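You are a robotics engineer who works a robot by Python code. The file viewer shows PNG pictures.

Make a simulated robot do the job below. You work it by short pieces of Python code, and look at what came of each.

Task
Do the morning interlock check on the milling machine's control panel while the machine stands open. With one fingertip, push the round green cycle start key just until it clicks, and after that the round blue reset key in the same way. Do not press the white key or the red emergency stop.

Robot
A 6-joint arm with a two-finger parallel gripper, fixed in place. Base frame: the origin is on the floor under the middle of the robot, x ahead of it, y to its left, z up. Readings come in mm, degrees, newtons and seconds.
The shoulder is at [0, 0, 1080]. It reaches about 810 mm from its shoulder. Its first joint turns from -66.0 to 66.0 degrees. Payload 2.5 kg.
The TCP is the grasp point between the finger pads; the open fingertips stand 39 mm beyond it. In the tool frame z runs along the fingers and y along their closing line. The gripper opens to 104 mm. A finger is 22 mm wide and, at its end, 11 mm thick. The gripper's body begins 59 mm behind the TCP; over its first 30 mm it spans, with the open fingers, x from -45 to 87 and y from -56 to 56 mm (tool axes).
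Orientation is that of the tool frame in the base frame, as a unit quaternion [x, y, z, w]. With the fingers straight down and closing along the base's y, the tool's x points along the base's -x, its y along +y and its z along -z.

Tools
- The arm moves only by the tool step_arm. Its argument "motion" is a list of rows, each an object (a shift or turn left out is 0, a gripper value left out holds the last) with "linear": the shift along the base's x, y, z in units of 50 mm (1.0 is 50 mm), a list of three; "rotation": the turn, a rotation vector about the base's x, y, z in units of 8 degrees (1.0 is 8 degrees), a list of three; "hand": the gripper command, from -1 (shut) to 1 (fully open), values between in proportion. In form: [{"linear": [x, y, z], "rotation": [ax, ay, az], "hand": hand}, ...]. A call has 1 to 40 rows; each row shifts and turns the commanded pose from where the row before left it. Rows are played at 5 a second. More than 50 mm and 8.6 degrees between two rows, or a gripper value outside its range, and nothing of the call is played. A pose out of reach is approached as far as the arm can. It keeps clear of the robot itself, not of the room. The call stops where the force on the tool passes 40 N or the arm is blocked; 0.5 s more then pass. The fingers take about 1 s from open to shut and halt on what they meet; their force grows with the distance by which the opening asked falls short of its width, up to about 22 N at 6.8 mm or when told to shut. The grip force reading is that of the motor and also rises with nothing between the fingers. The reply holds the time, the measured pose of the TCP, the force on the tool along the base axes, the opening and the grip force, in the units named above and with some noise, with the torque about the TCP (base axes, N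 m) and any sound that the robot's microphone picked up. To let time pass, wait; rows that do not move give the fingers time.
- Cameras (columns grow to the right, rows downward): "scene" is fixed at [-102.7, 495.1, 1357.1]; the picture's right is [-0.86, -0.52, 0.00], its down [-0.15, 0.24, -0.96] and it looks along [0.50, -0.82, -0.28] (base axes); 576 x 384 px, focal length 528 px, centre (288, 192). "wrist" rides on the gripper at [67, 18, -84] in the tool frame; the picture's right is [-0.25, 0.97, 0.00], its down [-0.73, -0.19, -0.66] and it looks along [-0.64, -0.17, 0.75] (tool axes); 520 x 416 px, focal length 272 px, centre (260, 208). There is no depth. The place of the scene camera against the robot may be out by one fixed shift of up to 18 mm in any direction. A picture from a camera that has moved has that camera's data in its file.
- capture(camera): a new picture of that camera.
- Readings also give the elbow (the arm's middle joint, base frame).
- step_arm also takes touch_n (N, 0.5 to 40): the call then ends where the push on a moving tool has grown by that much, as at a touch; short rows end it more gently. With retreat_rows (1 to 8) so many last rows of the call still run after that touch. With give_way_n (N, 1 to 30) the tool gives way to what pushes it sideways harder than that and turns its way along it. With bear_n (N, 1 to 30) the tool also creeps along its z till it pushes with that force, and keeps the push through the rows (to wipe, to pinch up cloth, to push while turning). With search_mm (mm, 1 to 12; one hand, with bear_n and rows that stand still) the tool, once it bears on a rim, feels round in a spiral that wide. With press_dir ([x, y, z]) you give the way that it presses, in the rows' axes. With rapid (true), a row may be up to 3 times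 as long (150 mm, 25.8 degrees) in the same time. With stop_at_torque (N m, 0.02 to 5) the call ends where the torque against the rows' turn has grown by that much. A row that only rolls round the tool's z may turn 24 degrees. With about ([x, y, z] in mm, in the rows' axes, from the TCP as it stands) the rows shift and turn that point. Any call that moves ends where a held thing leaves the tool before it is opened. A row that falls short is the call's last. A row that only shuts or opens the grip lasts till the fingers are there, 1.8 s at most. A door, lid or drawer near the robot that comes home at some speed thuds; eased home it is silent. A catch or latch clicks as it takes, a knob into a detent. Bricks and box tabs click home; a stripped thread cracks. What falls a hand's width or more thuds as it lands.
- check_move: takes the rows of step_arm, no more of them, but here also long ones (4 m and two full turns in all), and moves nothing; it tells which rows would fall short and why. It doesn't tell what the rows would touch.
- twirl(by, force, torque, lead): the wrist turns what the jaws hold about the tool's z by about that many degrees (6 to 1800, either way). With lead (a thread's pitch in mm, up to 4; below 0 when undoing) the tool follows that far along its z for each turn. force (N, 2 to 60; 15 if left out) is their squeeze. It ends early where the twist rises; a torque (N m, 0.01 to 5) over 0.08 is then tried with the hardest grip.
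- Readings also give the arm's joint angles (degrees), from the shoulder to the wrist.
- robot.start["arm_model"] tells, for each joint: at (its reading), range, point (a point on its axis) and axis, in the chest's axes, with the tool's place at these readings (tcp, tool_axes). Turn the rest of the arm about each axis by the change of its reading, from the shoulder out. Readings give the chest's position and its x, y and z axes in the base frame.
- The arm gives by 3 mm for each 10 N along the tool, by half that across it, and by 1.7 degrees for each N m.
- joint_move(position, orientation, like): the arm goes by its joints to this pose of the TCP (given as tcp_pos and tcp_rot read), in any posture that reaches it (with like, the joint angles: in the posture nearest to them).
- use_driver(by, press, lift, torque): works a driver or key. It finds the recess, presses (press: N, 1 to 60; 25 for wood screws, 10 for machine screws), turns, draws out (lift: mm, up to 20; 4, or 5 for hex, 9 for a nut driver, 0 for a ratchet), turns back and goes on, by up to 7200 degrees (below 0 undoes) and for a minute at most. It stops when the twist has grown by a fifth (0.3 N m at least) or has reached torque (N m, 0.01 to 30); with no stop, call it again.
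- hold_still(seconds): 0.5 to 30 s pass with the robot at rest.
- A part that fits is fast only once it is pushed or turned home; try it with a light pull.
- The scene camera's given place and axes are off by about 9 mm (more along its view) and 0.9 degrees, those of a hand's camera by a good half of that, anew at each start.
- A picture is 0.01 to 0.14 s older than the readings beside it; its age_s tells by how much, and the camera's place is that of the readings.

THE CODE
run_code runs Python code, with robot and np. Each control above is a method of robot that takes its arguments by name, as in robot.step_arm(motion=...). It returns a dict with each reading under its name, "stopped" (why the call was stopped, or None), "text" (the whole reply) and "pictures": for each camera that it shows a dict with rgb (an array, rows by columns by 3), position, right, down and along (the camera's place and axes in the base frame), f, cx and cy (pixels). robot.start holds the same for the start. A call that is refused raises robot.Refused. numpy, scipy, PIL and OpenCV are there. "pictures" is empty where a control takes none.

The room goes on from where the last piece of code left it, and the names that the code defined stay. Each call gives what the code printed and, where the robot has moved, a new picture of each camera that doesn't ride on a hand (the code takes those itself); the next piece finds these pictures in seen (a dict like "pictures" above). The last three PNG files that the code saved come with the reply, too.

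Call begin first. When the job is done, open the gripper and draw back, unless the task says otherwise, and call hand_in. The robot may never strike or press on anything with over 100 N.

Request:
begin()

```text
The code runs in /workdir/runs/start0.
time: 0.0
tcp_pos: [277.7, -90.6, 1274.4]
tcp_rot: [0.0, 1.0, 0.0, 0.0]
ft_force: [-0.2, -0.7, -0.9]
moment: [-0.02, 0.01, 0.0]
gripper_width: 104.0
finger_force: 0.0
joint angles: [18.0, 0.4, 0.0, 79.7, -43.3, 124.2, -61.3]
elbow: [27.8, -8.6, 1410.7]
chest position: [0.5, -0.5, 1079.4]
chest axes: [[1.0, 0.0, 0.0], [0.0, 1.0, 0.0], [0.0, 0.0, 1.0]]
at 0 s; pictures: scene
```

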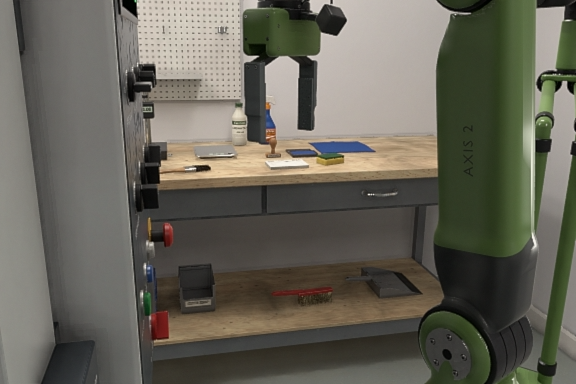

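```python
from PIL import Image
import json
s=robot.start
for k,v in s.items():
    if k!='pictures': print(k,v)
def info(p):
    return {k:(np.round(v,3).tolist() if k!='rgb' else v.shape) for k,v in p.items() if not isinstance(v,str)}
for k,p in s['pictures'].items(): print(k,info(p))
r=robot.capture(camera='wrist')
print(r['text'])
p=r['pictures']['wrist'];print(info(p))
Image.fromarray(p['rgb']).resize((1040,832),Image.LANCZOS).save('w.png')
Image.fromarray(s['pictures']['scene']['rgb']).resize((1728,1152),Image.LANCZOS).save('s.png')
```

```text
stopped None
text time: 0.0
tcp_pos: [277.7, -90.6, 1274.4]
tcp_rot: [0.0, 1.0, 0.0, 0.0]
ft_force: [-0.2, -0.7, -0.9]
moment: [-0.02, 0.01, 0.0]
gripper_width: 104.0
finger_force: 0.0
joint angles: [18.0, 0.4, 0.0, 79.7, -43.3, 124.2, -61.3]
elbow: [27.8, -8.6, 1410.7]
chest position: [0.5, -0.5, 1079.4]
chest axes: [[1.0, 0.0, 0.0], [0.0, 1.0, 0.0], [0.0, 0.0, 1.0]]
time 0.0
tcp_pos [277.7, -90.6, 1274.4]
tcp_rot [0.0, 1.0, 0.0, 0.0]
ft_force [-0.2, -0.7, -0.9]
moment [-0.02, 0.01, 0.0]
gripper_width 104.0
finger_force 0.0
joint angles [18.0, 0.4, 0.0, 79.7, -43.3, 124.2, -61.3]
elbow [27.8, -8.6, 1410.7]
chest position [0.5, -0.5, 1079.4]
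chest axes [[1.0, 0.0, 0.0], [0.0, 1.0, 0.0], [0.0, 0.0, 1.0]]
arm_model {'at': [17.98, 0.44, 0.0, 79.69, -43.35, 124.19, -61.32], 'range': [[-64.0, 64.0], [-84.0, 118.0], [0.0, 0.0], [2.0, 147.0], [-164.0, 164.0], [-164.0, 164.0], [-172.0, 172.0]], 'point': [[0.0, 0.0, -115.0], [0.0, 0.0, 0.0], [0.7, -0.2, 99.0], [28.4, -9.2, 329.8], [104.9, -34.0, 371.6], [277.0, -89.9, 403.0], [277.0, -89.9, 339.0]], 'axis': [[0.0, 0.0, -1.0], [0.3086, 0.9512, 0.0], [0.0, 0.0, 0.0], [0.3086, 0.9512, 0.0], [0.9371, -0.3041, 0.1715], [0.76, 0.4154, -0.4998], [0.0004, 0.0002, -1.0]], 'slides': [False, False, False, False, False, False, False], 'tcp': [277.0, -89.8, 194.6], 'tool_axes': [[-1.0, 0.0002, -0.0004], [0.0002, 1.0, 0.0002], [0.0004, 0.0002, -1.0]]}
scene {'position': [-102.7, 495.1, 1357.1], 'right': [-0.855, -0.518, 0.0], 'down': [-0.147, 0.243, -0.959], 'along': [0.497, -0.82, -0.284], 'f': 527.5, 'cx': 288.0, 'cy': 192.0, 'age_s': 0.093, 'rgb': (384, 576, 3)}
wrist {'position': [210.0, -71.1, 1357.5], 'right': [0.253, 0.967, -0.001], 'down': [0.73, -0.191, 0.656], 'along': [0.634, -0.167, -0.755], 'f': 272.1, 'cx': 260.0, 'cy': 208.0, 'age_s': 0.041, 'rgb': (416, 520, 3)}
taken
{'position': [210.0, -71.1, 1357.5], 'right': [0.253, 0.967, -0.001], 'down': [0.73, -0.191, 0.656], 'along': [0.634, -0.167, -0.755], 'f': 272.1, 'cx': 260.0, 'cy': 208.0, 'age_s': 0.041, 'rgb': (416, 520, 3)}
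at 0 s; pictures: w.png, s.png
```

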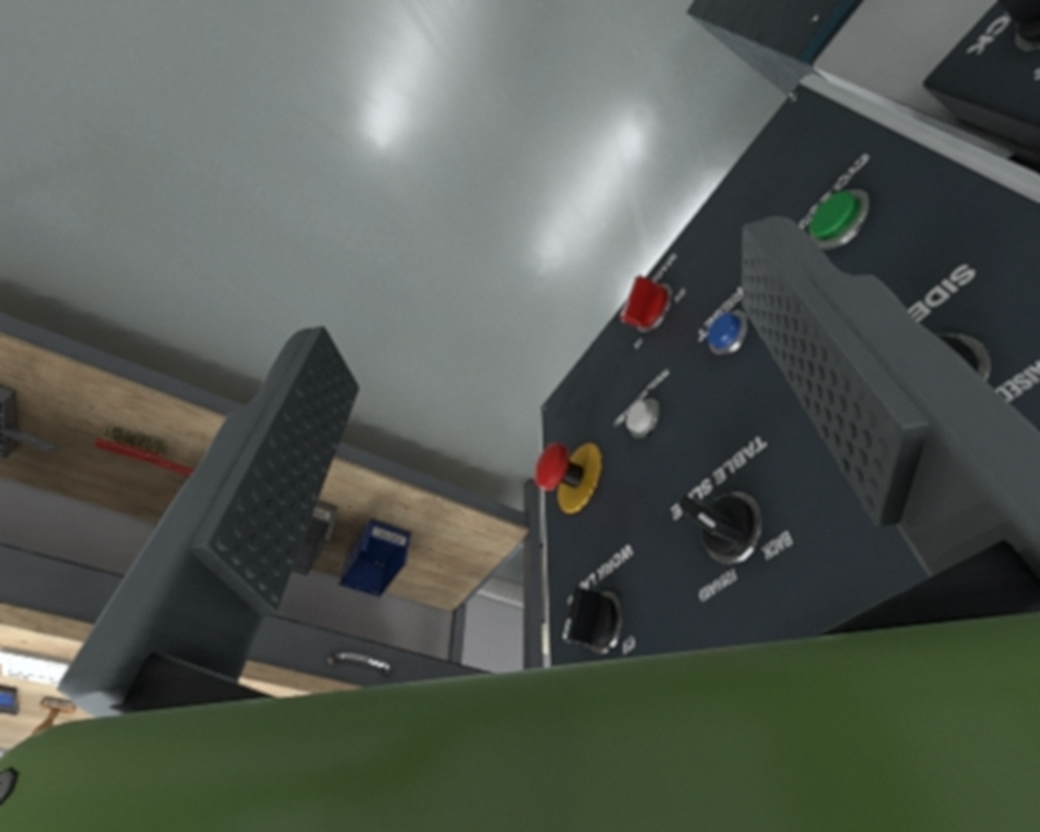

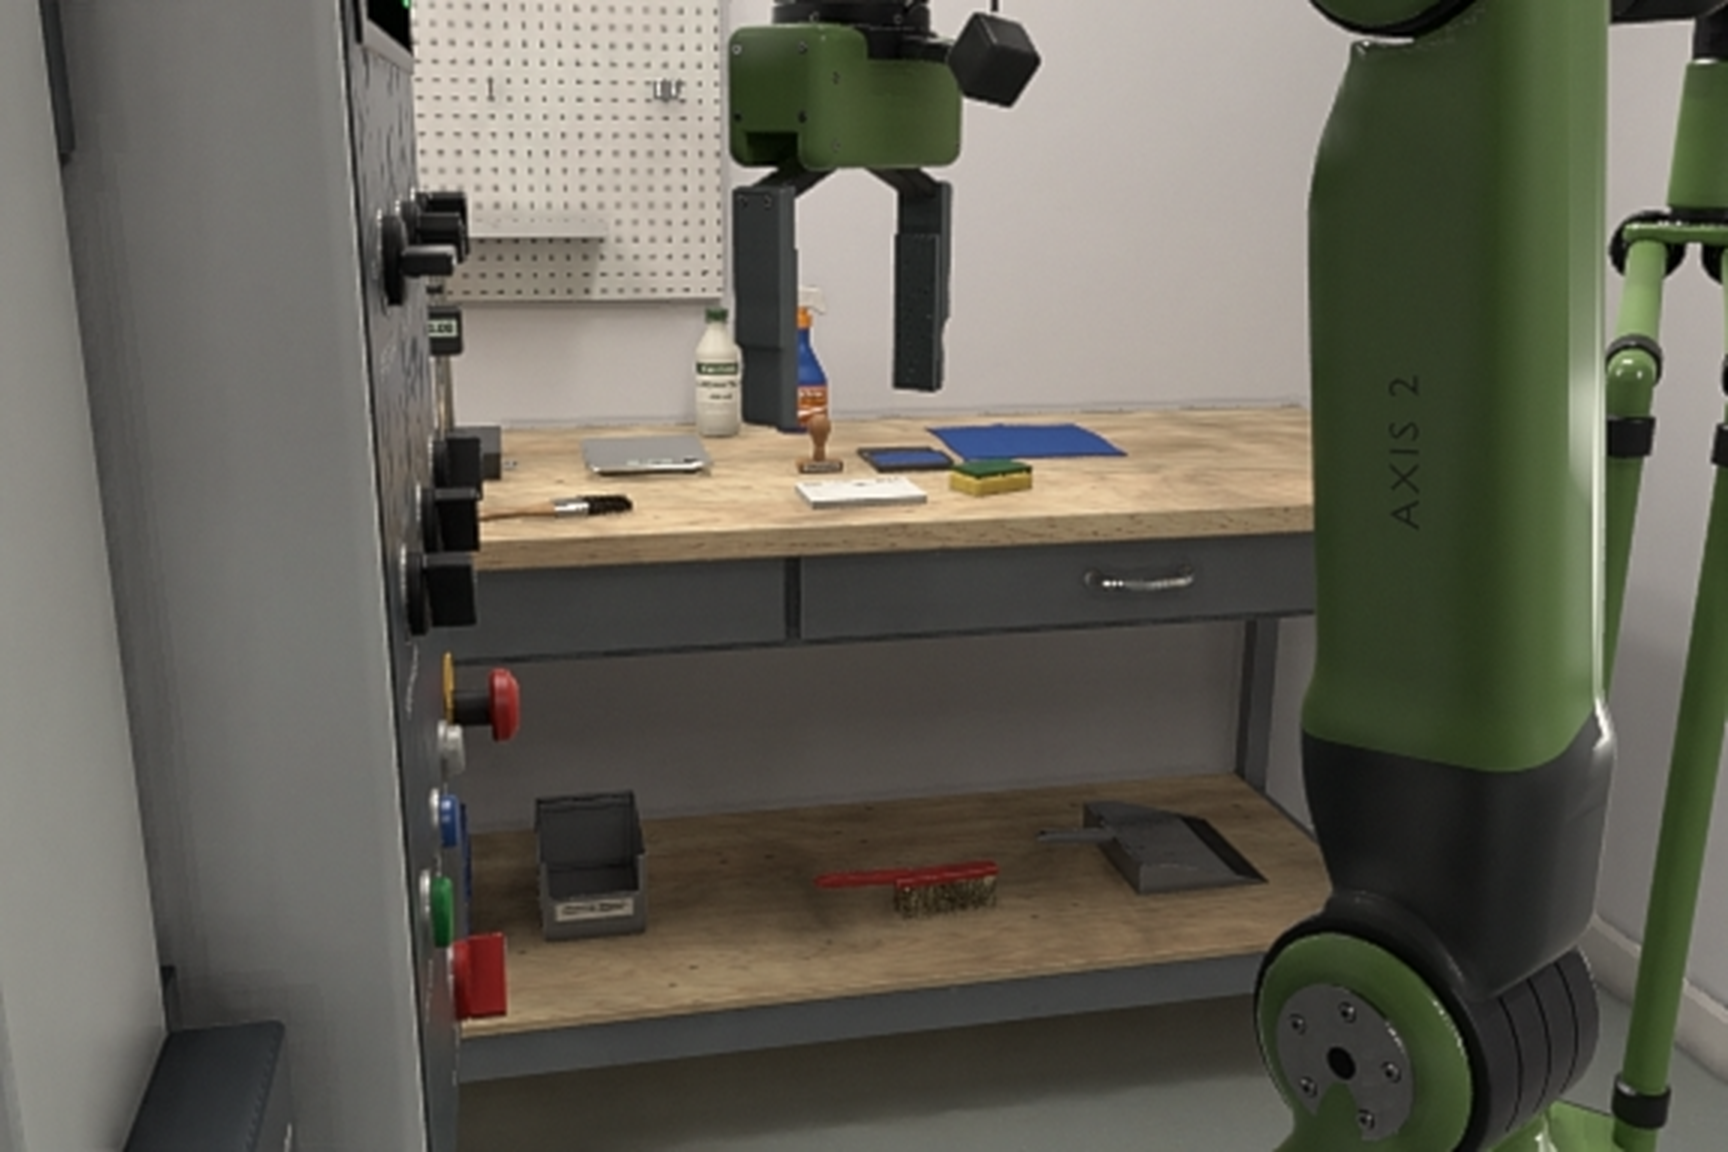

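```python
from scipy.spatial.transform import Rotation as R
def ray(p,u,v):
    d=np.array(p['along'])+np.array(p['right'])*(u-p['cx'])/p['f']+np.array(p['down'])*(v-p['cy'])/p['f']
    return np.array(p['position'],float),d/np.linalg.norm(d)
def tri(rays):
    A=np.zeros((3,3));b=np.zeros(3)
    for o,d in rays:
        M=np.eye(3)-np.outer(d,d);A+=M;b+=M@o
    x=np.linalg.solve(A,b)
    return x,[round(float(np.linalg.norm((np.eye(3)-np.outer(d,d))@(x-o))),1) for o,d in rays]
def proj(p,x):
    d=np.array(x)-np.array(p['position']);z=d@np.array(p['along'])
    return np.array([p['cx']+p['f']*(d@np.array(p['right']))/z,p['cy']+p['f']*(d@np.array(p['down']))/z])
W0=p;S0=s['pictures']['scene']
for n,w,sc in [('green',(833,214),(447,912)),('blue',(722,331),(455,820)),('white',(638,417),(460,748)),('estop',(549,466),(512,704)),('main',(640,300),(495,975))]:
    x,e=tri([ray(W0,w[0]/2,w[1]/2),ray(S0,sc[0]/3,sc[1]/3)]);print(n,x.round(1),e)
```

```text
green [ 367.2   73.3 1033.7] [7.7, 7.7]
blue [ 429.9    7.4 1035.8] [9.3, 9.3]
white [ 490.6  -56.7 1037.5] [9.8, 9.8]
estop [ 531.5 -136.4 1029.4] [12.0, 12.0]
main [457.  -33.8 923.3] [11.5, 11.5]
at 0 s; pictures: none, as the robot has not moved
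```

```python
from scipy.optimize import least_squares
am=s['arm_model'];chest=np.array([0,0,1080.])
at=np.array(am['at']);pts=np.array(am['point']);axs=np.array(am['axis']);rng=np.array(am['range'])
T0=np.array(am['tcp']);R0=np.array(am['tool_axes']).T
def fk(q):
    Rm=np.eye(3);t=np.zeros(3);P=[]
    for i in range(7):
        P.append(Rm@pts[i]+t+chest)
        if i==2: continue
        Ri=R.from_rotvec(axs[i]/np.linalg.norm(axs[i])*np.radians(q[i]-at[i])).as_matrix()
        t=t+Rm@(pts[i]-Ri@pts[i]);Rm=Rm@Ri
    return Rm@T0+t+chest,Rm@R0,np.array(P)
idx=[0,1,3,4,5,6]
def ik(pos,Rt,q0):
    def f(x):
        q=np.zeros(7);q[idx]=x
        a,b,_=fk(q)
        return np.r_[a-pos,200*R.from_matrix(b@Rt.T).as_rotvec()]
    x0=np.clip(np.array(q0,float)[idx],rng[idx,0]+.01,rng[idx,1]-.01)
    o=least_squares(f,x0,bounds=(rng[idx,0],rng[idx,1]))
    q=np.zeros(7);q[idx]=o.x
    return q,np.linalg.norm(o.fun)
Rdown=R.from_quat([0,1,0,0]).as_matrix()
def ori(yaw,pitch,roll=0):
    # pitch: 0 straight down, 90 level
    return R.from_euler('z',yaw,degrees=True).as_matrix()@R.from_euler('y',-pitch,degrees=True).as_matrix()@Rdown@R.from_euler('z',roll,degrees=True).as_matrix()
n=np.array([.72,.69,0]);n/=np.linalg.norm(n)
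for name,K in [('g',np.array([367,73,1034.])),('b',np.array([430,7,1036.]))]:
  for yaw in [44,30]:
    for pitch in [90,75,60]:
        Rt=ori(yaw,pitch)
        for back in [0,50]:
            pos=K-Rt[:,2]*(45+back)
            q,e=ik(pos,Rt,at)
            print(name,yaw,pitch,back,q.round(0),round(e,1),fk(q)[2][[3,5]].round(0).tolist())
```

```text
g 44 90 0 [  27.   19.    0.  142.   74.   81. -172.] 85.4 [[121.0, -62.0, 1382.0], [221.0, -113.0, 1135.0]]
g 44 90 50 [  38.   17.    0.  144.   62.   84. -172.] 90.0 [[95.0, -75.0, 1388.0], [184.0, -145.0, 1141.0]]
g 44 75 0 [  25.   15.    0.  144.   78.   73. -172.] 41.0 [[103.0, -48.0, 1391.0], [213.0, -99.0, 1148.0]]
g 44 75 50 [  37.   11.    0.  147.   65.   78. -172.] 39.3 [[72.0, -53.0, 1399.0], [175.0, -130.0, 1159.0]]
g 44 60 0 [  21.   11.    0.  145.   84.   62. -170.] 0.0 [[86.0, -33.0, 1398.0], [209.0, -79.0, 1161.0]]
g 44 60 50 [  32.    4.    0.  146.   68.   67. -164.] 0.0 [[44.0, -27.0, 1407.0], [178.0, -110.0, 1186.0]]
g 30 90 0 [  23.   15.    0.  147.   90.   74. -172.] 95.8 [[101.0, -43.0, 1393.0], [203.0, -86.0, 1145.0]]
g 30 90 50 [  36.   14.    0.  147.   71.   81. -172.] 105.8 [[86.0, -63.0, 1393.0], [177.0, -131.0, 1147.0]]
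g 30 75 0 [  20.   13.    0.  147.   93.   67. -172.] 54.7 [[94.0, -35.0, 1396.0], [205.0, -76.0, 1151.0]]
g 30 75 50 [  35.   11.    0.  147.   72.   76. -172.] 65.3 [[74.0, -51.0, 1399.0], [178.0, -124.0, 1159.0]]
g 30 60 0 [  13.    6.    0.  147.  100.   48. -160.] 23.0 [[58.0, -13.0, 1406.0], [203.0, -46.0, 1178.0]]
g 30 60 50 [  23.   -4.    0.  147.   76.   52. -143.] 31.7 [[2.0, -1.0, 1411.0], [173.0, -74.0, 1213.0]]
b 44 90 0 [  33.   33.    0.  124.   66.   89. -172.] 65.3 [[169.0, -110.0, 1343.0], [279.0, -182.0, 1106.0]]
b 44 90 50 [  42.   31.    0.  126.   57.   92. -172.] 70.6 [[145.0, -129.0, 1349.0], [243.0, -216.0, 1111.0]]
b 44 75 0 [  32.   28.    0.  128.   70.   79. -172.] 23.7 [[150.0, -93.0, 1360.0], [268.0, -166.0, 1127.0]]
b 44 75 50 [  41.   24.    0.  129.   60.   84. -172.] 23.9 [[122.0, -104.0, 1370.0], [232.0, -199.0, 1140.0]]
b 44 60 0 [  28.   21.    0.  127.   70.   65. -160.] 0.0 [[127.0, -68.0, 1378.0], [272.0, -145.0, 1163.0]]
b 44 60 50 [  36.   16.    0.  128.   59.   71. -158.] 0.0 [[95.0, -69.0, 1390.0], [241.0, -176.0, 1188.0]]
b 30 90 0 [  30.   25.    0.  135.   85.   79. -172.] 76.6 [[141.0, -82.0, 1368.0], [244.0, -141.0, 1124.0]]
b 30 90 50 [  39.   21.    0.  140.   75.   81. -172.] 82.3 [[111.0, -91.0, 1379.0], [200.0, -164.0, 1133.0]]
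b 30 75 0 [  28.   20.    0.  138.   90.   70. -172.] 33.2 [[125.0, -65.0, 1380.0], [236.0, -124.0, 1139.0]]
b 30 75 50 [  37.   15.    0.  142.   80.   73. -172.] 32.1 [[89.0, -68.0, 1392.0], [192.0, -145.0, 1152.0]]
b 30 60 0 [  23.   15.    0.  138.   94.   55. -165.] 0.0 [[105.0, -45.0, 1391.0], [240.0, -103.0, 1163.0]]
b 30 60 50 [  32.    8.    0.  140.   81.   59. -159.] 0.0 [[62.0, -38.0, 1403.0], [203.0, -124.0, 1188.0]]
at 0 s; pictures: none, as the robot has not moved
```

```python
for name,K in [('g',np.array([367,73,1034.])),('b',np.array([430,7,1036.]))]:
  for roll in [90,135,180,-90]:
    for pitch in [90,75]:
        Rt=ori(44,pitch,roll)
        for back in [0,60]:
            pos=K-Rt[:,2]*(45+back)
            q0=at.copy();q0[[1,3,4,5,6]]=[20,135,65,85,0]
            q,e=ik(pos,Rt,q0)
            print(name,roll,pitch,back,q.round(0),round(e,1),fk(q)[2][[3,5]].round(0).tolist(),'toolx',Rt[:,0].round(2))
```

```text
g 90 90 0 [  30.   43.    0.  147.   67.  114. -137.] 9.6 [[214.0, -122.0, 1301.0], [195.0, -111.0, 1031.0]] toolx [-0.69  0.72 -0.  ]
g 90 90 60 [  46.   44.    0.  147.   52.  110. -136.] 15.6 [[174.0, -177.0, 1299.0], [157.0, -160.0, 1029.0]] toolx [-0.69  0.72 -0.  ]
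g 90 75 0 [  28.   26.    0.  147.   79.   86. -107.] 10.6 [[148.0, -77.0, 1366.0], [203.0, -106.0, 1102.0]] toolx [-0.69  0.72 -0.  ]
g 90 75 60 [  43.   21.    0.  147.   60.   89. -103.] 16.8 [[107.0, -98.0, 1378.0], [167.0, -153.0, 1119.0]] toolx [-0.69  0.72 -0.  ]
g 135 90 0 [ 30.  43.   0. 147.  67. 114. -92.] 9.7 [[214.0, -122.0, 1301.0], [195.0, -111.0, 1031.0]] toolx [-0.49  0.51  0.71]
g 135 90 60 [ 46.  44.   0. 147.  52. 110. -91.] 15.6 [[174.0, -177.0, 1299.0], [157.0, -160.0, 1029.0]] toolx [-0.49  0.51  0.71]
g 135 75 0 [ 28.  26.   0. 147.  79.  86. -62.] 10.7 [[148.0, -77.0, 1366.0], [203.0, -106.0, 1102.0]] toolx [-0.36  0.64  0.68]
g 135 75 60 [ 43.  21.   0. 147.  60.  89. -58.] 16.9 [[107.0, -98.0, 1378.0], [167.0, -153.0, 1119.0]] toolx [-0.36  0.64  0.68]
g 180 90 0 [ 30.  43.   0. 147.  67. 114. -47.] 9.7 [[214.0, -122.0, 1301.0], [195.0, -111.0, 1031.0]] toolx [0. 0. 1.]
g 180 90 60 [ 46.  44.   0. 147.  52. 110. -46.] 15.7 [[174.0, -177.0, 1299.0], [157.0, -160.0, 1029.0]] toolx [0. 0. 1.]
g 180 75 0 [ 28.  26.   0. 147.  79.  86. -17.] 10.7 [[148.0, -77.0, 1366.0], [203.0, -106.0, 1102.0]] toolx [0.19 0.18 0.97]
g 180 75 60 [ 43.  21.   0. 147.  60.  89. -13.] 16.9 [[107.0, -98.0, 1378.0], [167.0, -153.0, 1119.0]] toolx [0.19 0.18 0.97]
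g -90 90 0 [ 30.  43.   0. 147.  67. 114.  43.] 9.7 [[214.0, -122.0, 1302.0], [195.0, -111.0, 1031.0]] toolx [ 0.69 -0.72 -0.  ]
g -90 90 60 [ 46.  44.   0. 147.  52. 110.  44.] 15.7 [[174.0, -177.0, 1299.0], [157.0, -160.0, 1029.0]] toolx [ 0.69 -0.72 -0.  ]
g -90 75 0 [ 28.  26.   0. 147.  79.  86.  73.] 10.7 [[148.0, -77.0, 1366.0], [203.0, -106.0, 1102.0]] toolx [ 0.69 -0.72 -0.  ]
g -90 75 60 [ 43.  21.   0. 147.  60.  89.  77.] 16.9 [[106.0, -98.0, 1378.0], [167.0, -153.0, 1119.0]] toolx [ 0.69 -0.72 -0.  ]
b 90 90 0 [  34.   43.    0.  131.   67.  108. -119.] 0.0 [[203.0, -139.0, 1302.0], [248.0, -169.0, 1036.0]] toolx [-0.69  0.72 -0.  ]
b 90 90 60 [  46.   43.    0.  132.   55.  109. -121.] 0.0 [[171.0, -176.0, 1303.0], [205.0, -211.0, 1036.0]] toolx [-0.69  0.72 -0.  ]
b 90 75 0 [ 33.  31.   0. 131.  73.  85. -96.] 0.0 [[162.0, -104.0, 1350.0], [254.0, -163.0, 1102.0]] toolx [-0.69  0.72 -0.  ]
b 90 75 60 [ 44.  27.   0. 133.  60.  90. -96.] 0.0 [[126.0, -121.0, 1361.0], [212.0, -203.0, 1117.0]] toolx [-0.69  0.72 -0.  ]
b 135 90 0 [ 34.  43.   0. 131.  67. 108. -74.] 0.0 [[203.0, -139.0, 1302.0], [248.0, -169.0, 1036.0]] toolx [-0.49  0.51  0.71]
b 135 90 60 [ 46.  43.   0. 132.  55. 109. -76.] 0.0 [[171.0, -176.0, 1303.0], [205.0, -211.0, 1036.0]] toolx [-0.49  0.51  0.71]
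b 135 75 0 [ 33.  31.   0. 131.  73.  85. -51.] 0.0 [[162.0, -104.0, 1350.0], [254.0, -163.0, 1101.0]] toolx [-0.36  0.64  0.68]
b 135 75 60 [ 44.  27.   0. 133.  60.  90. -51.] 0.0 [[126.0, -121.0, 1361.0], [212.0, -203.0, 1117.0]] toolx [-0.36  0.64  0.68]
b 180 90 0 [ 34.  43.   0. 131.  67. 108. -29.] 0.0 [[203.0, -139.0, 1302.0], [248.0, -169.0, 1036.0]] toolx [0. 0. 1.]
b 180 90 60 [ 46.  43.   0. 132.  55. 109. -31.] 0.0 [[170.0, -176.0, 1303.0], [205.0, -211.0, 1036.0]] toolx [0. 0. 1.]
b 180 75 0 [ 33.  31.   0. 131.  73.  85.  -6.] 0.0 [[162.0, -104.0, 1350.0], [254.0, -163.0, 1102.0]] toolx [0.19 0.18 0.97]
b 180 75 60 [ 44.  27.   0. 133.  60.  90.  -6.] 0.0 [[126.0, -121.0, 1361.0], [212.0, -203.0, 1117.0]] toolx [0.19 0.18 0.97]
b -90 90 0 [ 34.  43.   0. 131.  67. 108.  61.] 0.0 [[203.0, -139.0, 1302.0], [248.0, -169.0, 1036.0]] toolx [ 0.69 -0.72 -0.  ]
b -90 90 60 [ 46.  43.   0. 132.  55. 109.  59.] 0.0 [[170.0, -176.0, 1303.0], [205.0, -211.0, 1036.0]] toolx [ 0.69 -0.72 -0.  ]
b -90 75 0 [ 33.  31.   0. 131.  73.  85.  84.] 0.0 [[161.0, -104.0, 1350.0], [254.0, -163.0, 1102.0]] toolx [ 0.69 -0.72 -0.  ]
b -90 75 60 [ 44.  27.   0. 133.  60.  90.  85.] 0.0 [[126.0, -121.0, 1361.0], [212.0, -203.0, 1117.0]] toolx [ 0.69 -0.72 -0.  ]
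at 0 s; pictures: none, as the robot has not moved
```

```python
st={'pos':np.array(s['tcp_pos']),'R':R.from_quat(s['tcp_rot']).as_matrix(),'q':np.array(s['joint angles'])}
def upd(r):
    st['pos']=np.array(r['tcp_pos']);st['R']=R.from_quat(r['tcp_rot']).as_matrix()
    if 'joint angles' in r: st['q']=np.array(r['joint angles'])
    st['r']=r
def rows_to(pos,Rt,step=25,ang=6,hand=None,p0=None,R0_=None):
    p0=st['pos'] if p0 is None else p0;Ra=st['R'] if R0_ is None else R0_
    d=np.array(pos,float)-p0;rv=np.degrees(R.from_matrix(Rt@Ra.T).as_rotvec())
    N=int(max(1,np.ceil(np.linalg.norm(d)/step),np.ceil(np.linalg.norm(rv)/ang)))
    row={'linear':(d/N/50).tolist(),'rotation':(rv/N/8).tolist()}
    if hand is not None: row['hand']=hand
    return [dict(row) for _ in range(N)]
def go(pos,Rt,**k):
    kw={a:k.pop(a) for a in ['touch_n'] if a in k}
    rows=rows_to(pos,Rt,**k)
    r=robot.step_arm(motion=rows,**kw);upd(r);print(r['text']);return r
shots={}
def shot(name,scale=2):
    r=robot.capture(camera='wrist');p=r['pictures']['wrist'];shots[name]=p
    Image.fromarray(p['rgb']).resize((520*scale,416*scale),Image.LANCZOS).save(name+'.png');return p
Rt=ori(44,25);pos=np.array([265,-95,1230.])
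print(ik(pos,Rt,st['q']))
print(robot.check_move(motion=rows_to(pos,Rt))['text'])
```

```text
(array([  37.7589879 ,   -7.52834268,    0.        ,  101.58003982,
         -5.7179937 ,   99.65654767, -114.86519774]), np.float64(1.1295791263548742e-13))
every row is in reach
at 0 s; pictures: scene
```

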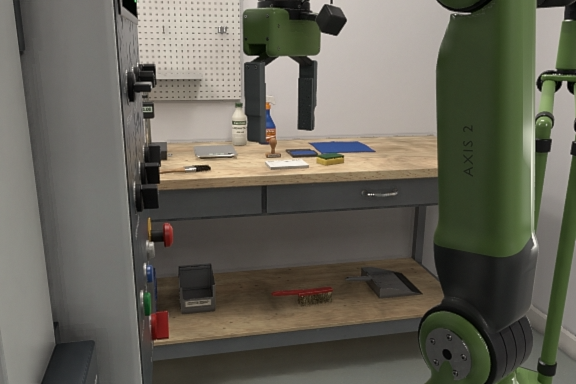

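```python
go(pos,Rt);shot('a')
```

```text
time: 2.4
tcp_pos: [263.7, -94.8, 1230.4]
tcp_rot: [-0.367, 0.905, 0.079, 0.202]
ft_force: [0.1, 0.6, 0.2]
moment: [0.01, 0.02, -0.04]
gripper_width: 104.0
finger_force: 0.1
joint angles: [38.0, -7.8, 0.0, 101.8, -5.4, 99.5, -115.2]
elbow: [-11.6, 9.8, 1408.1]
joints allow a turn about the tool's z of: [280.0, -50.0]
chest position: [0.5, -0.5, 1079.4]
chest axes: [[1.0, 0.0, 0.0], [0.0, 1.0, 0.0], [0.0, 0.0, 1.0]]
at 2 s; pictures: scene, a.png
```

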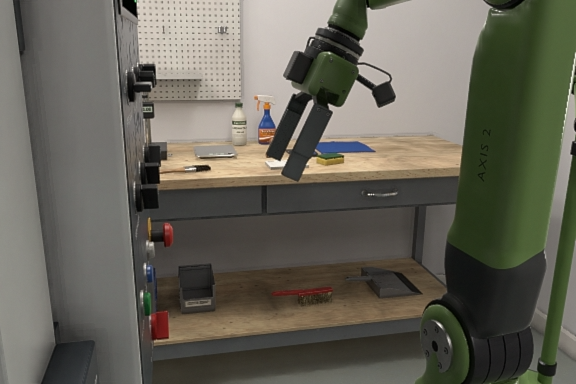

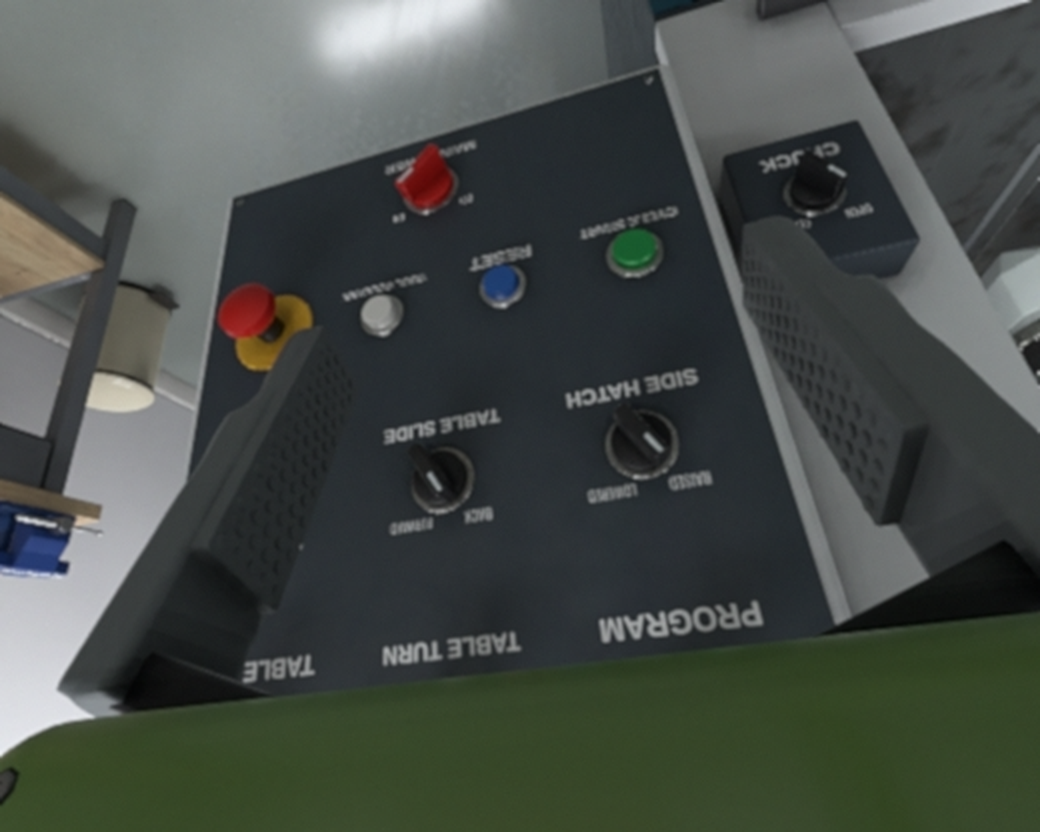

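```python
A=shots['a']
for nm,w,a in [('green',(834,214),(633,246)),('blue',(723,331),(500,281)),('white',(638,417),(378,311)),('estop',(549,466),(245,309)),('main',(640,300),(422,172)),('cornerL',(803,84),(660,67)),('cornerR',(543,407),(234,198)),('chuckboxcorner',(924,84),(724,158))]:
    x,e=tri([ray(W0,w[0]/2,w[1]/2),ray(A,a[0]/2,a[1]/2)]);print(nm,x.round(1),e, round(x@n,1))
rows=[{'rotation':(st['R'][:,2]*180/24/8).tolist()} for _ in range(24)]
print(robot.check_move(motion=rows)['text'])
r=robot.step_arm(motion=rows);upd(r);print(r['text']);shot('b')
```

```text
green [ 371.3   76.9 1038.7] [1.4, 1.4] 321.3
blue [ 435.7   12.5 1040.3] [1.7, 1.7] 323.3
white [ 498.2  -52.2 1041.2] [1.6, 1.6] 323.6
estop [ 546.9 -132.9 1028.9] [1.3, 1.3] 302.9
main [466.  -28.2 926.2] [1.7, 1.7] 317.0
cornerL [343.7 122.6 865.5] [2.9, 2.9] 333.0
cornerR [ 618.5 -149.5  861.8] [1.4, 1.4] 343.1
chuckboxcorner [344.4 171.4 939.1] [2.2, 2.2] 367.2
every row is in reach
time: 7.6
tcp_pos: [263.4, -93.8, 1230.5]
tcp_rot: [0.905, 0.365, 0.203, -0.079]
ft_force: [-0.7, -0.1, 1.0]
moment: [-0.01, 0.01, -0.01]
gripper_width: 104.0
finger_force: 0.0
joint angles: [37.8, -8.0, 0.0, 101.9, -5.5, 99.2, 65.5]
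elbow: [-12.4, 9.4, 1412.3]
joints allow a turn about the tool's z of: [100.0, -230.0]
chest position: [0.5, -0.5, 1079.4]
chest axes: [[1.0, 0.0, 0.0], [0.0, 1.0, 0.0], [0.0, 0.0, 1.0]]
at 8 s; pictures: scene, b.png
```

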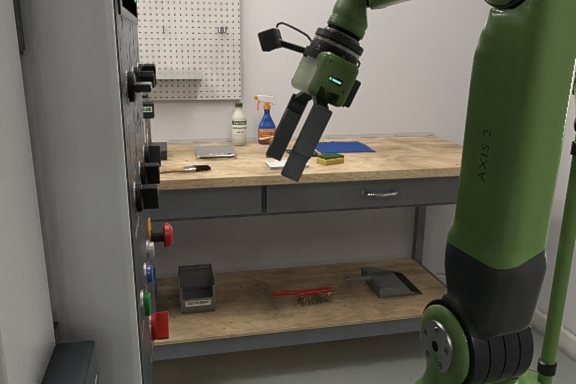

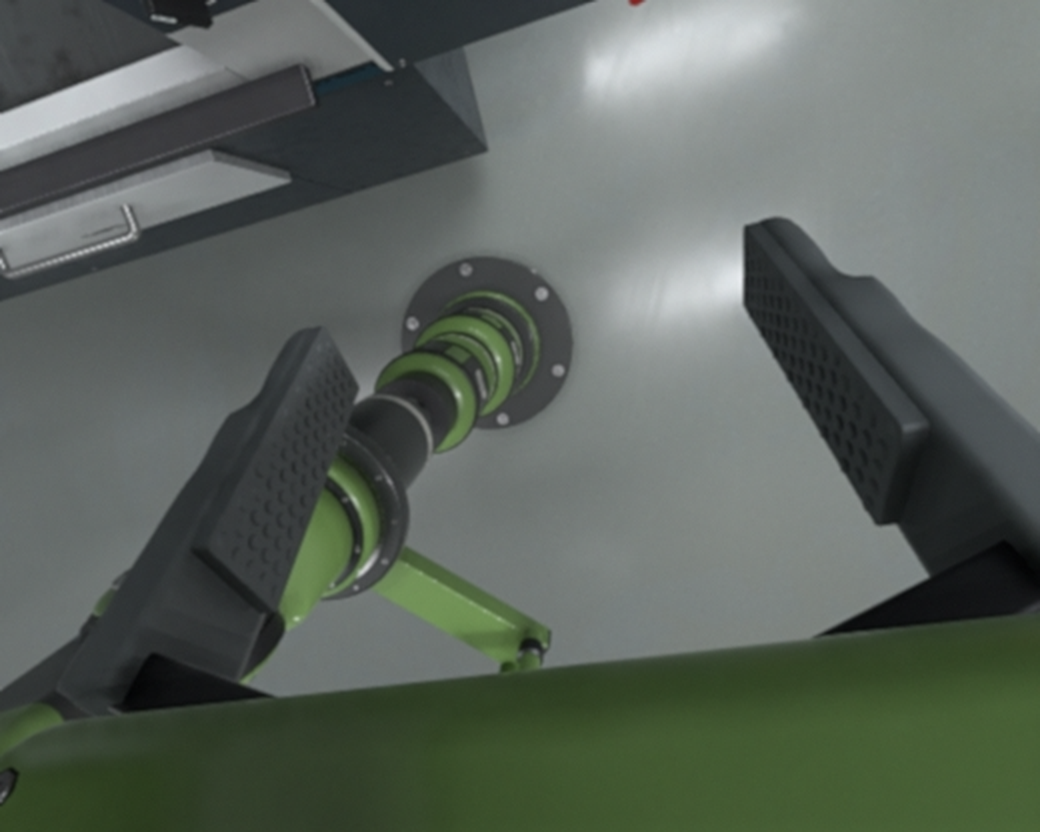

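```python
G=np.array([371.3,76.9,1038.7]);B=np.array([435.7,12.5,1040.3])
n=np.array([np.cos(np.radians(44.8)),np.sin(np.radians(44.8)),0]);lft=np.array([-n[1],n[0],0]);up=np.array([0,0,1.])
print(ori(45,90,180).round(2))
for nm,K in [('g',G),('b',B)]:
  for yaw in [50,55,60]:
    for pitch in [90,80]:
      Rt=ori(yaw,pitch,180)
      out=[]
      for back in [0,30,70]:
        pos=K-n*back-Rt@np.array([0,20,42])
        q,e=ik(pos,Rt,[40,30,0,135,60,100,-30]);out.append((q.round(0).tolist(),round(e,1)))
      print(nm,yaw,pitch,out)
Rt=ori(55,80,180);pos=(G+B)/2-n*125+up*40-lft*10
print(pos,ik(pos,Rt,st['q']))
print(robot.check_move(motion=rows_to(pos,Rt))['text'])
```

```text
[[ 0.    0.71  0.71]
 [ 0.   -0.71  0.71]
 [ 1.    0.   -0.  ]]
g 50 90 [([28.0, 42.0, 0.0, 147.0, 65.0, 112.0, -45.0], np.float64(4.4)), ([35.0, 42.0, 0.0, 147.0, 57.0, 111.0, -45.0], np.float64(9.2)), ([46.0, 42.0, 0.0, 147.0, 47.0, 108.0, -44.0], np.float64(11.3))]
g 50 80 [([27.0, 30.0, 0.0, 147.0, 73.0, 95.0, -26.0], np.float64(6.5)), ([35.0, 30.0, 0.0, 147.0, 64.0, 96.0, -26.0], np.float64(11.7)), ([45.0, 30.0, 0.0, 147.0, 52.0, 96.0, -26.0], np.float64(14.4))]
g 55 90 [([29.0, 41.0, 0.0, 144.0, 60.0, 110.0, -41.0], np.float64(0.0)), ([36.0, 41.0, 0.0, 145.0, 54.0, 109.0, -42.0], np.float64(0.0)), ([46.0, 41.0, 0.0, 146.0, 45.0, 108.0, -41.0], np.float64(0.0))]
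g 55 80 [([28.0, 31.0, 0.0, 145.0, 67.0, 95.0, -24.0], np.float64(0.0)), ([35.0, 31.0, 0.0, 146.0, 60.0, 96.0, -26.0], np.float64(0.0)), ([45.0, 30.0, 0.0, 147.0, 50.0, 96.0, -27.0], np.float64(0.0))]
g 60 90 [([30.0, 42.0, 0.0, 139.0, 55.0, 110.0, -36.0], np.float64(0.0)), ([36.0, 41.0, 0.0, 141.0, 49.0, 109.0, -37.0], np.float64(0.0)), ([45.0, 41.0, 0.0, 141.0, 40.0, 109.0, -37.0], np.float64(0.0))]
g 60 80 [([29.0, 32.0, 0.0, 140.0, 61.0, 96.0, -21.0], np.float64(0.0)), ([35.0, 32.0, 0.0, 141.0, 54.0, 97.0, -22.0], np.float64(0.0)), ([44.0, 31.0, 0.0, 142.0, 45.0, 98.0, -24.0], np.float64(0.0))]
b 50 90 [([33.0, 43.0, 0.0, 129.0, 63.0, 108.0, -27.0], np.float64(0.0)), ([38.0, 42.0, 0.0, 131.0, 57.0, 109.0, -28.0], np.float64(0.0)), ([46.0, 42.0, 0.0, 131.0, 48.0, 110.0, -29.0], np.float64(0.0))]
b 50 80 [([32.0, 35.0, 0.0, 130.0, 67.0, 94.0, -12.0], np.float64(0.0)), ([38.0, 34.0, 0.0, 131.0, 61.0, 95.0, -14.0], np.float64(0.0)), ([45.0, 34.0, 0.0, 132.0, 53.0, 98.0, -15.0], np.float64(0.0))]
b 55 90 [([33.0, 44.0, 0.0, 124.0, 57.0, 109.0, -23.0], np.float64(0.0)), ([39.0, 44.0, 0.0, 126.0, 51.0, 110.0, -25.0], np.float64(0.0)), ([46.0, 43.0, 0.0, 126.0, 43.0, 112.0, -26.0], np.float64(0.0))]
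b 55 80 [([33.0, 36.0, 0.0, 125.0, 60.0, 96.0, -10.0], np.float64(0.0)), ([38.0, 36.0, 0.0, 126.0, 54.0, 98.0, -11.0], np.float64(0.0)), ([45.0, 36.0, 0.0, 127.0, 47.0, 100.0, -13.0], np.float64(0.0))]
b 60 90 [([34.0, 45.0, 0.0, 119.0, 51.0, 111.0, -21.0], np.float64(0.0)), ([38.0, 45.0, 0.0, 120.0, 45.0, 113.0, -22.0], np.float64(0.0)), ([45.0, 45.0, 0.0, 121.0, 37.0, 115.0, -24.0], np.float64(0.0))]
b 60 80 [([33.0, 38.0, 0.0, 120.0, 53.0, 98.0, -8.0], np.float64(0.0)), ([38.0, 37.0, 0.0, 121.0, 48.0, 101.0, -10.0], np.float64(0.0)), ([44.0, 37.0, 0.0, 122.0, 41.0, 104.0, -12.0], np.float64(0.0))]
[ 321.85000003  -50.47498361 1079.5       ] (array([ 46.98988844,  27.90408241,   0.        , 131.53499382,
        43.48026215, 102.28113232, -11.6382507 ]), np.float64(5.5529512315763286e-12))
every row is in reach
at 8 s; pictures: scene
```

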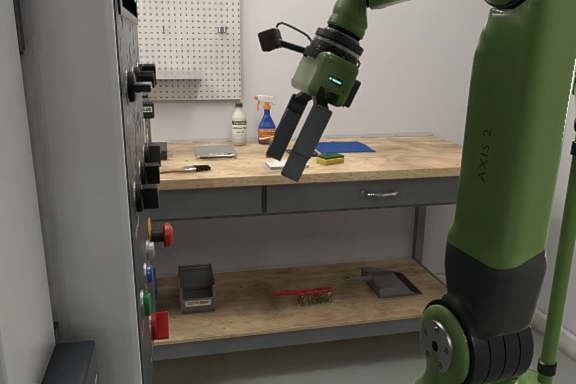

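```python
go(pos,Rt,step=15,ang=5);shot('c')
```

```text
time: 10.5
tcp_pos: [321.9, -50.5, 1078.2]
tcp_rot: [0.68, 0.354, 0.571, -0.294]
ft_force: [-0.1, -1.1, 0.6]
moment: [-0.02, 0.0, 0.0]
gripper_width: 104.0
finger_force: 0.2
joint angles: [47.0, 28.1, 0.0, 131.4, 43.9, 102.1, -11.9]
elbow: [122.9, -129.7, 1357.5]
joints allow a turn about the tool's z of: [180.0, -160.0]
chest position: [0.5, -0.5, 1079.4]
chest axes: [[1.0, 0.0, 0.0], [0.0, 1.0, 0.0], [0.0, 0.0, 1.0]]
at 11 s; pictures: scene, c.png
```

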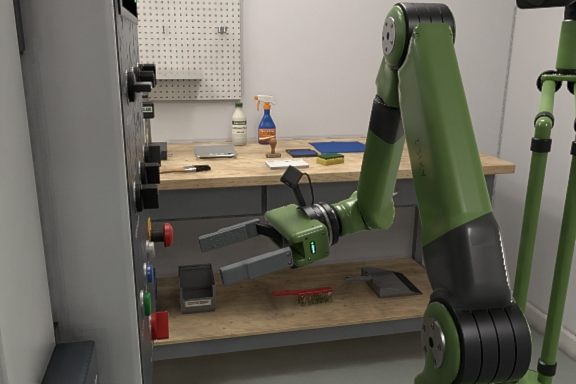

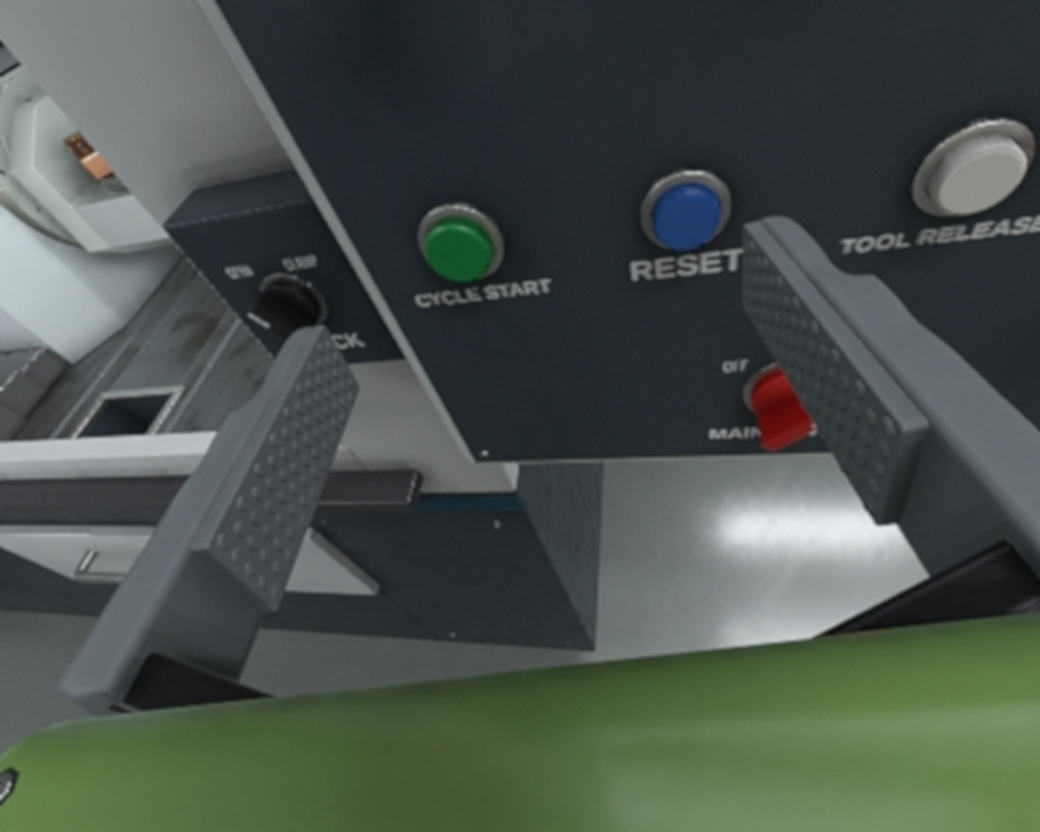

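```python
Rp=ori(57,90,180)
wid=40;hand=wid/52-1
pos=(G+B)/2-n*115+up*15-lft*30
rows=rows_to(pos,Rp,step=12,ang=3,hand=hand)+[{}]*4
r=robot.step_arm(motion=rows);upd(r);print(r['text']);shot('d')
pos=G-n*50-Rp@np.array([0,25,42])
go(pos,Rp,step=12);shot('e')
```

```text
time: 12.2
tcp_pos: [344.6, -57.5, 1056.4]
tcp_rot: [0.624, 0.337, 0.619, -0.338]
ft_force: [-0.1, 0.3, -0.5]
mean force: [0.04, 0.16, -0.1]
moment: [0.02, 0.02, 0.02]
gripper_width: 39.9
finger_force: 0.1
joint angles: [45.3, 40.8, 0.0, 125.3, 40.8, 113.3, -23.3]
elbow: [168.3, -167.4, 1312.1]
joints allow a turn about the tool's z of: [190.0, -140.0]
chest position: [0.5, -0.5, 1079.4]
chest axes: [[1.0, 0.0, 0.0], [0.0, 1.0, 0.0], [0.0, 0.0, 1.0]]
time: 14.2
tcp_pos: [291.0, 19.5, 1038.2]
tcp_rot: [0.621, 0.336, 0.622, -0.337]
ft_force: [-0.8, -0.6, 0.3]
moment: [0.0, 0.04, -0.02]
gripper_width: 39.9
finger_force: 0.0
joint angles: [41.2, 41.5, 0.0, 144.9, 47.1, 108.5, -41.1]
elbow: [182.7, -160.7, 1312.6]
joints allow a turn about the tool's z of: [210.0, -130.0]
chest position: [0.5, -0.5, 1079.4]
chest axes: [[1.0, 0.0, 0.0], [0.0, 1.0, 0.0], [0.0, 0.0, 1.0]]
at 14 s; pictures: scene, d.png, e.png
```

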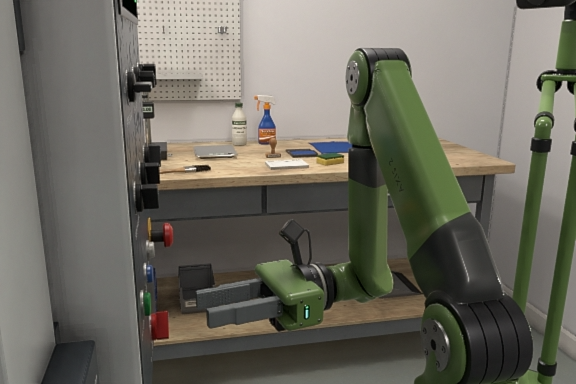

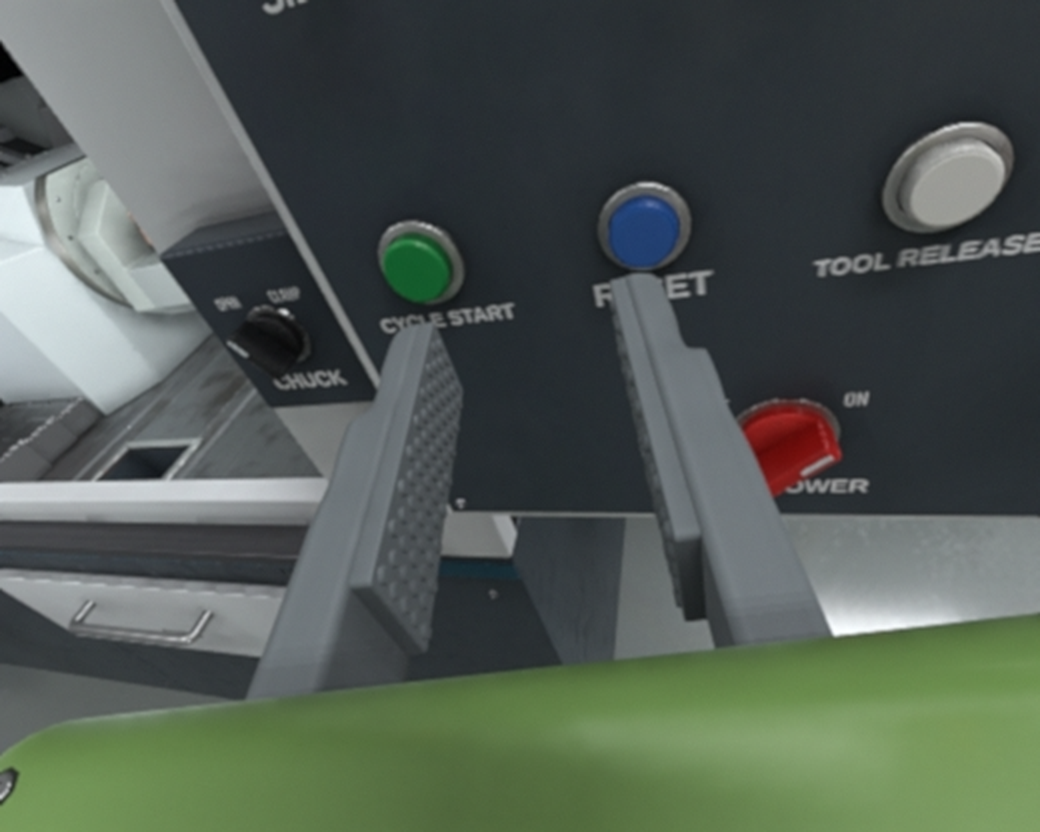

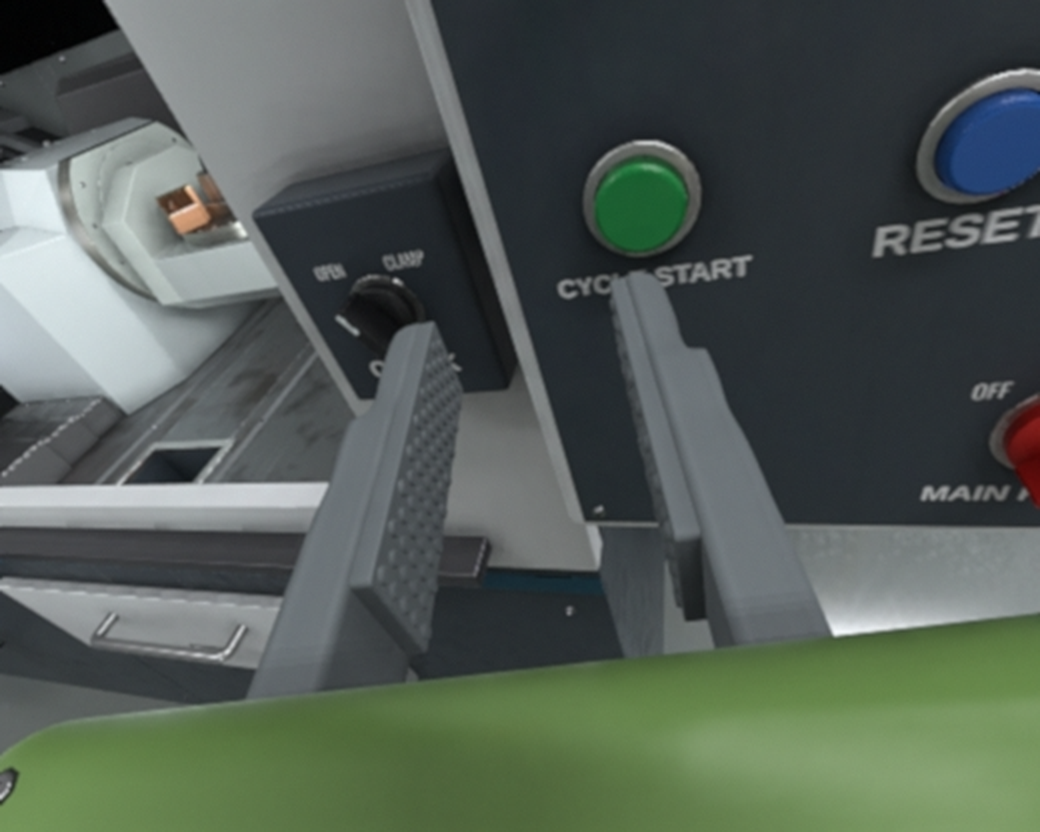

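```python
import cv2
def blob(p,col):
    im=p['rgb'].astype(float);r_,g_,b_=im[...,0],im[...,1],im[...,2]
    m=((g_>1.5*r_+10)&(g_>1.25*b_)&(g_>60)) if col=='g' else ((b_>1.7*r_+10)&(b_>1.4*g_)&(b_>70))
    m[290:]=False
    N,l,stt,c=cv2.connectedComponentsWithStats(m.astype(np.uint8))
    i=1+np.argmax(stt[1:,4]);return c[i]+0.5,stt[i]
for col,names in [('g','acde'),('b','acd')]:
    rs=[]
    for k in names:
        c,stt=blob(shots[k],col);print(col,k,(c*2).round(1),stt);rs.append(ray(shots[k],*c))
    print(col,tri(rs),tri(rs[1:]))
# hand-picked face centres
print(tri([ray(shots['c'],458/2,252/2),ray(shots['d'],416/2,271/2),ray(shots['e'],640/2,210/2)]))
print(tri([ray(shots['c'],687/2,219/2),ray(shots['d'],644/2,235/2),ray(shots['e'],998/2,148/2)]))
E=shots['e']
for z in [39,45,50]:
    print(z,[ (proj(E,st['pos']+st['R']@np.array([x,y,z]))*2).round(0).tolist() for x,y in [(11,20),(11,31),(-11,20),(11,-20),(-11,-20),(11,-31)]])
print('cam in tool',st['R'].T@(np.array(E['position'])-st['pos']))
Image.fromarray(E['rgb'][50:230,170:390]).resize((1320,1080),Image.BICUBIC).save('ez.png')
Image.fromarray(seen['scene']['rgb'][230:370,120:330]).resize((1260,840),Image.BICUBIC).save('sz.png')
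```

```text
g a [634.4 249.2] [306 114  22  21 351]
g c [458.6 249.5] [213 109  33  32 831]
g d [416.9 268.2] [192 117  33  34 886]
g e [640.8 205.1] [ 297   79   47   47 1706]
g (array([ 375.41248291,   80.76907617, 1032.24071402]), [4.2, 2.6, 1.4, 3.6]) (array([ 370.9115693 ,   69.90560615, 1036.47657822]), [0.2, 0.6, 0.5])
b a [ 36.1 550.9] [  0 263  33  23 466]
b c [686.6 216.5] [327  92  33  33 880]
b d [643.5 231.5] [305  98  34  35 975]
b (array([ 255.66176363, -180.0640011 , 1210.23333179]), [52.0, 18.3, 52.8]) (array([ 431.25652729,    2.31475051, 1039.68384594]), [0.2, 0.2])
(array([ 370.15518991,   69.78300353, 1035.54303162]), [0.1, 0.7, 0.8])
(array([ 434.64143108,    5.78869438, 1035.4383764 ]), [0.3, 0.8, 0.6])
39 [[585.0, 243.0], [632.0, 231.0], [600.0, 321.0], [426.0, 282.0], [455.0, 354.0], [384.0, 292.0]]
45 [[583.0, 233.0], [628.0, 221.0], [598.0, 310.0], [429.0, 271.0], [457.0, 342.0], [389.0, 281.0]]
50 [[581.0, 225.0], [625.0, 213.0], [596.0, 301.0], [431.0, 263.0], [458.0, 332.0], [392.0, 272.0]]
cam in tool [ 66.17281514  18.75231584 -84.45690728]
at 14 s; pictures: ez.png, sz.png
```

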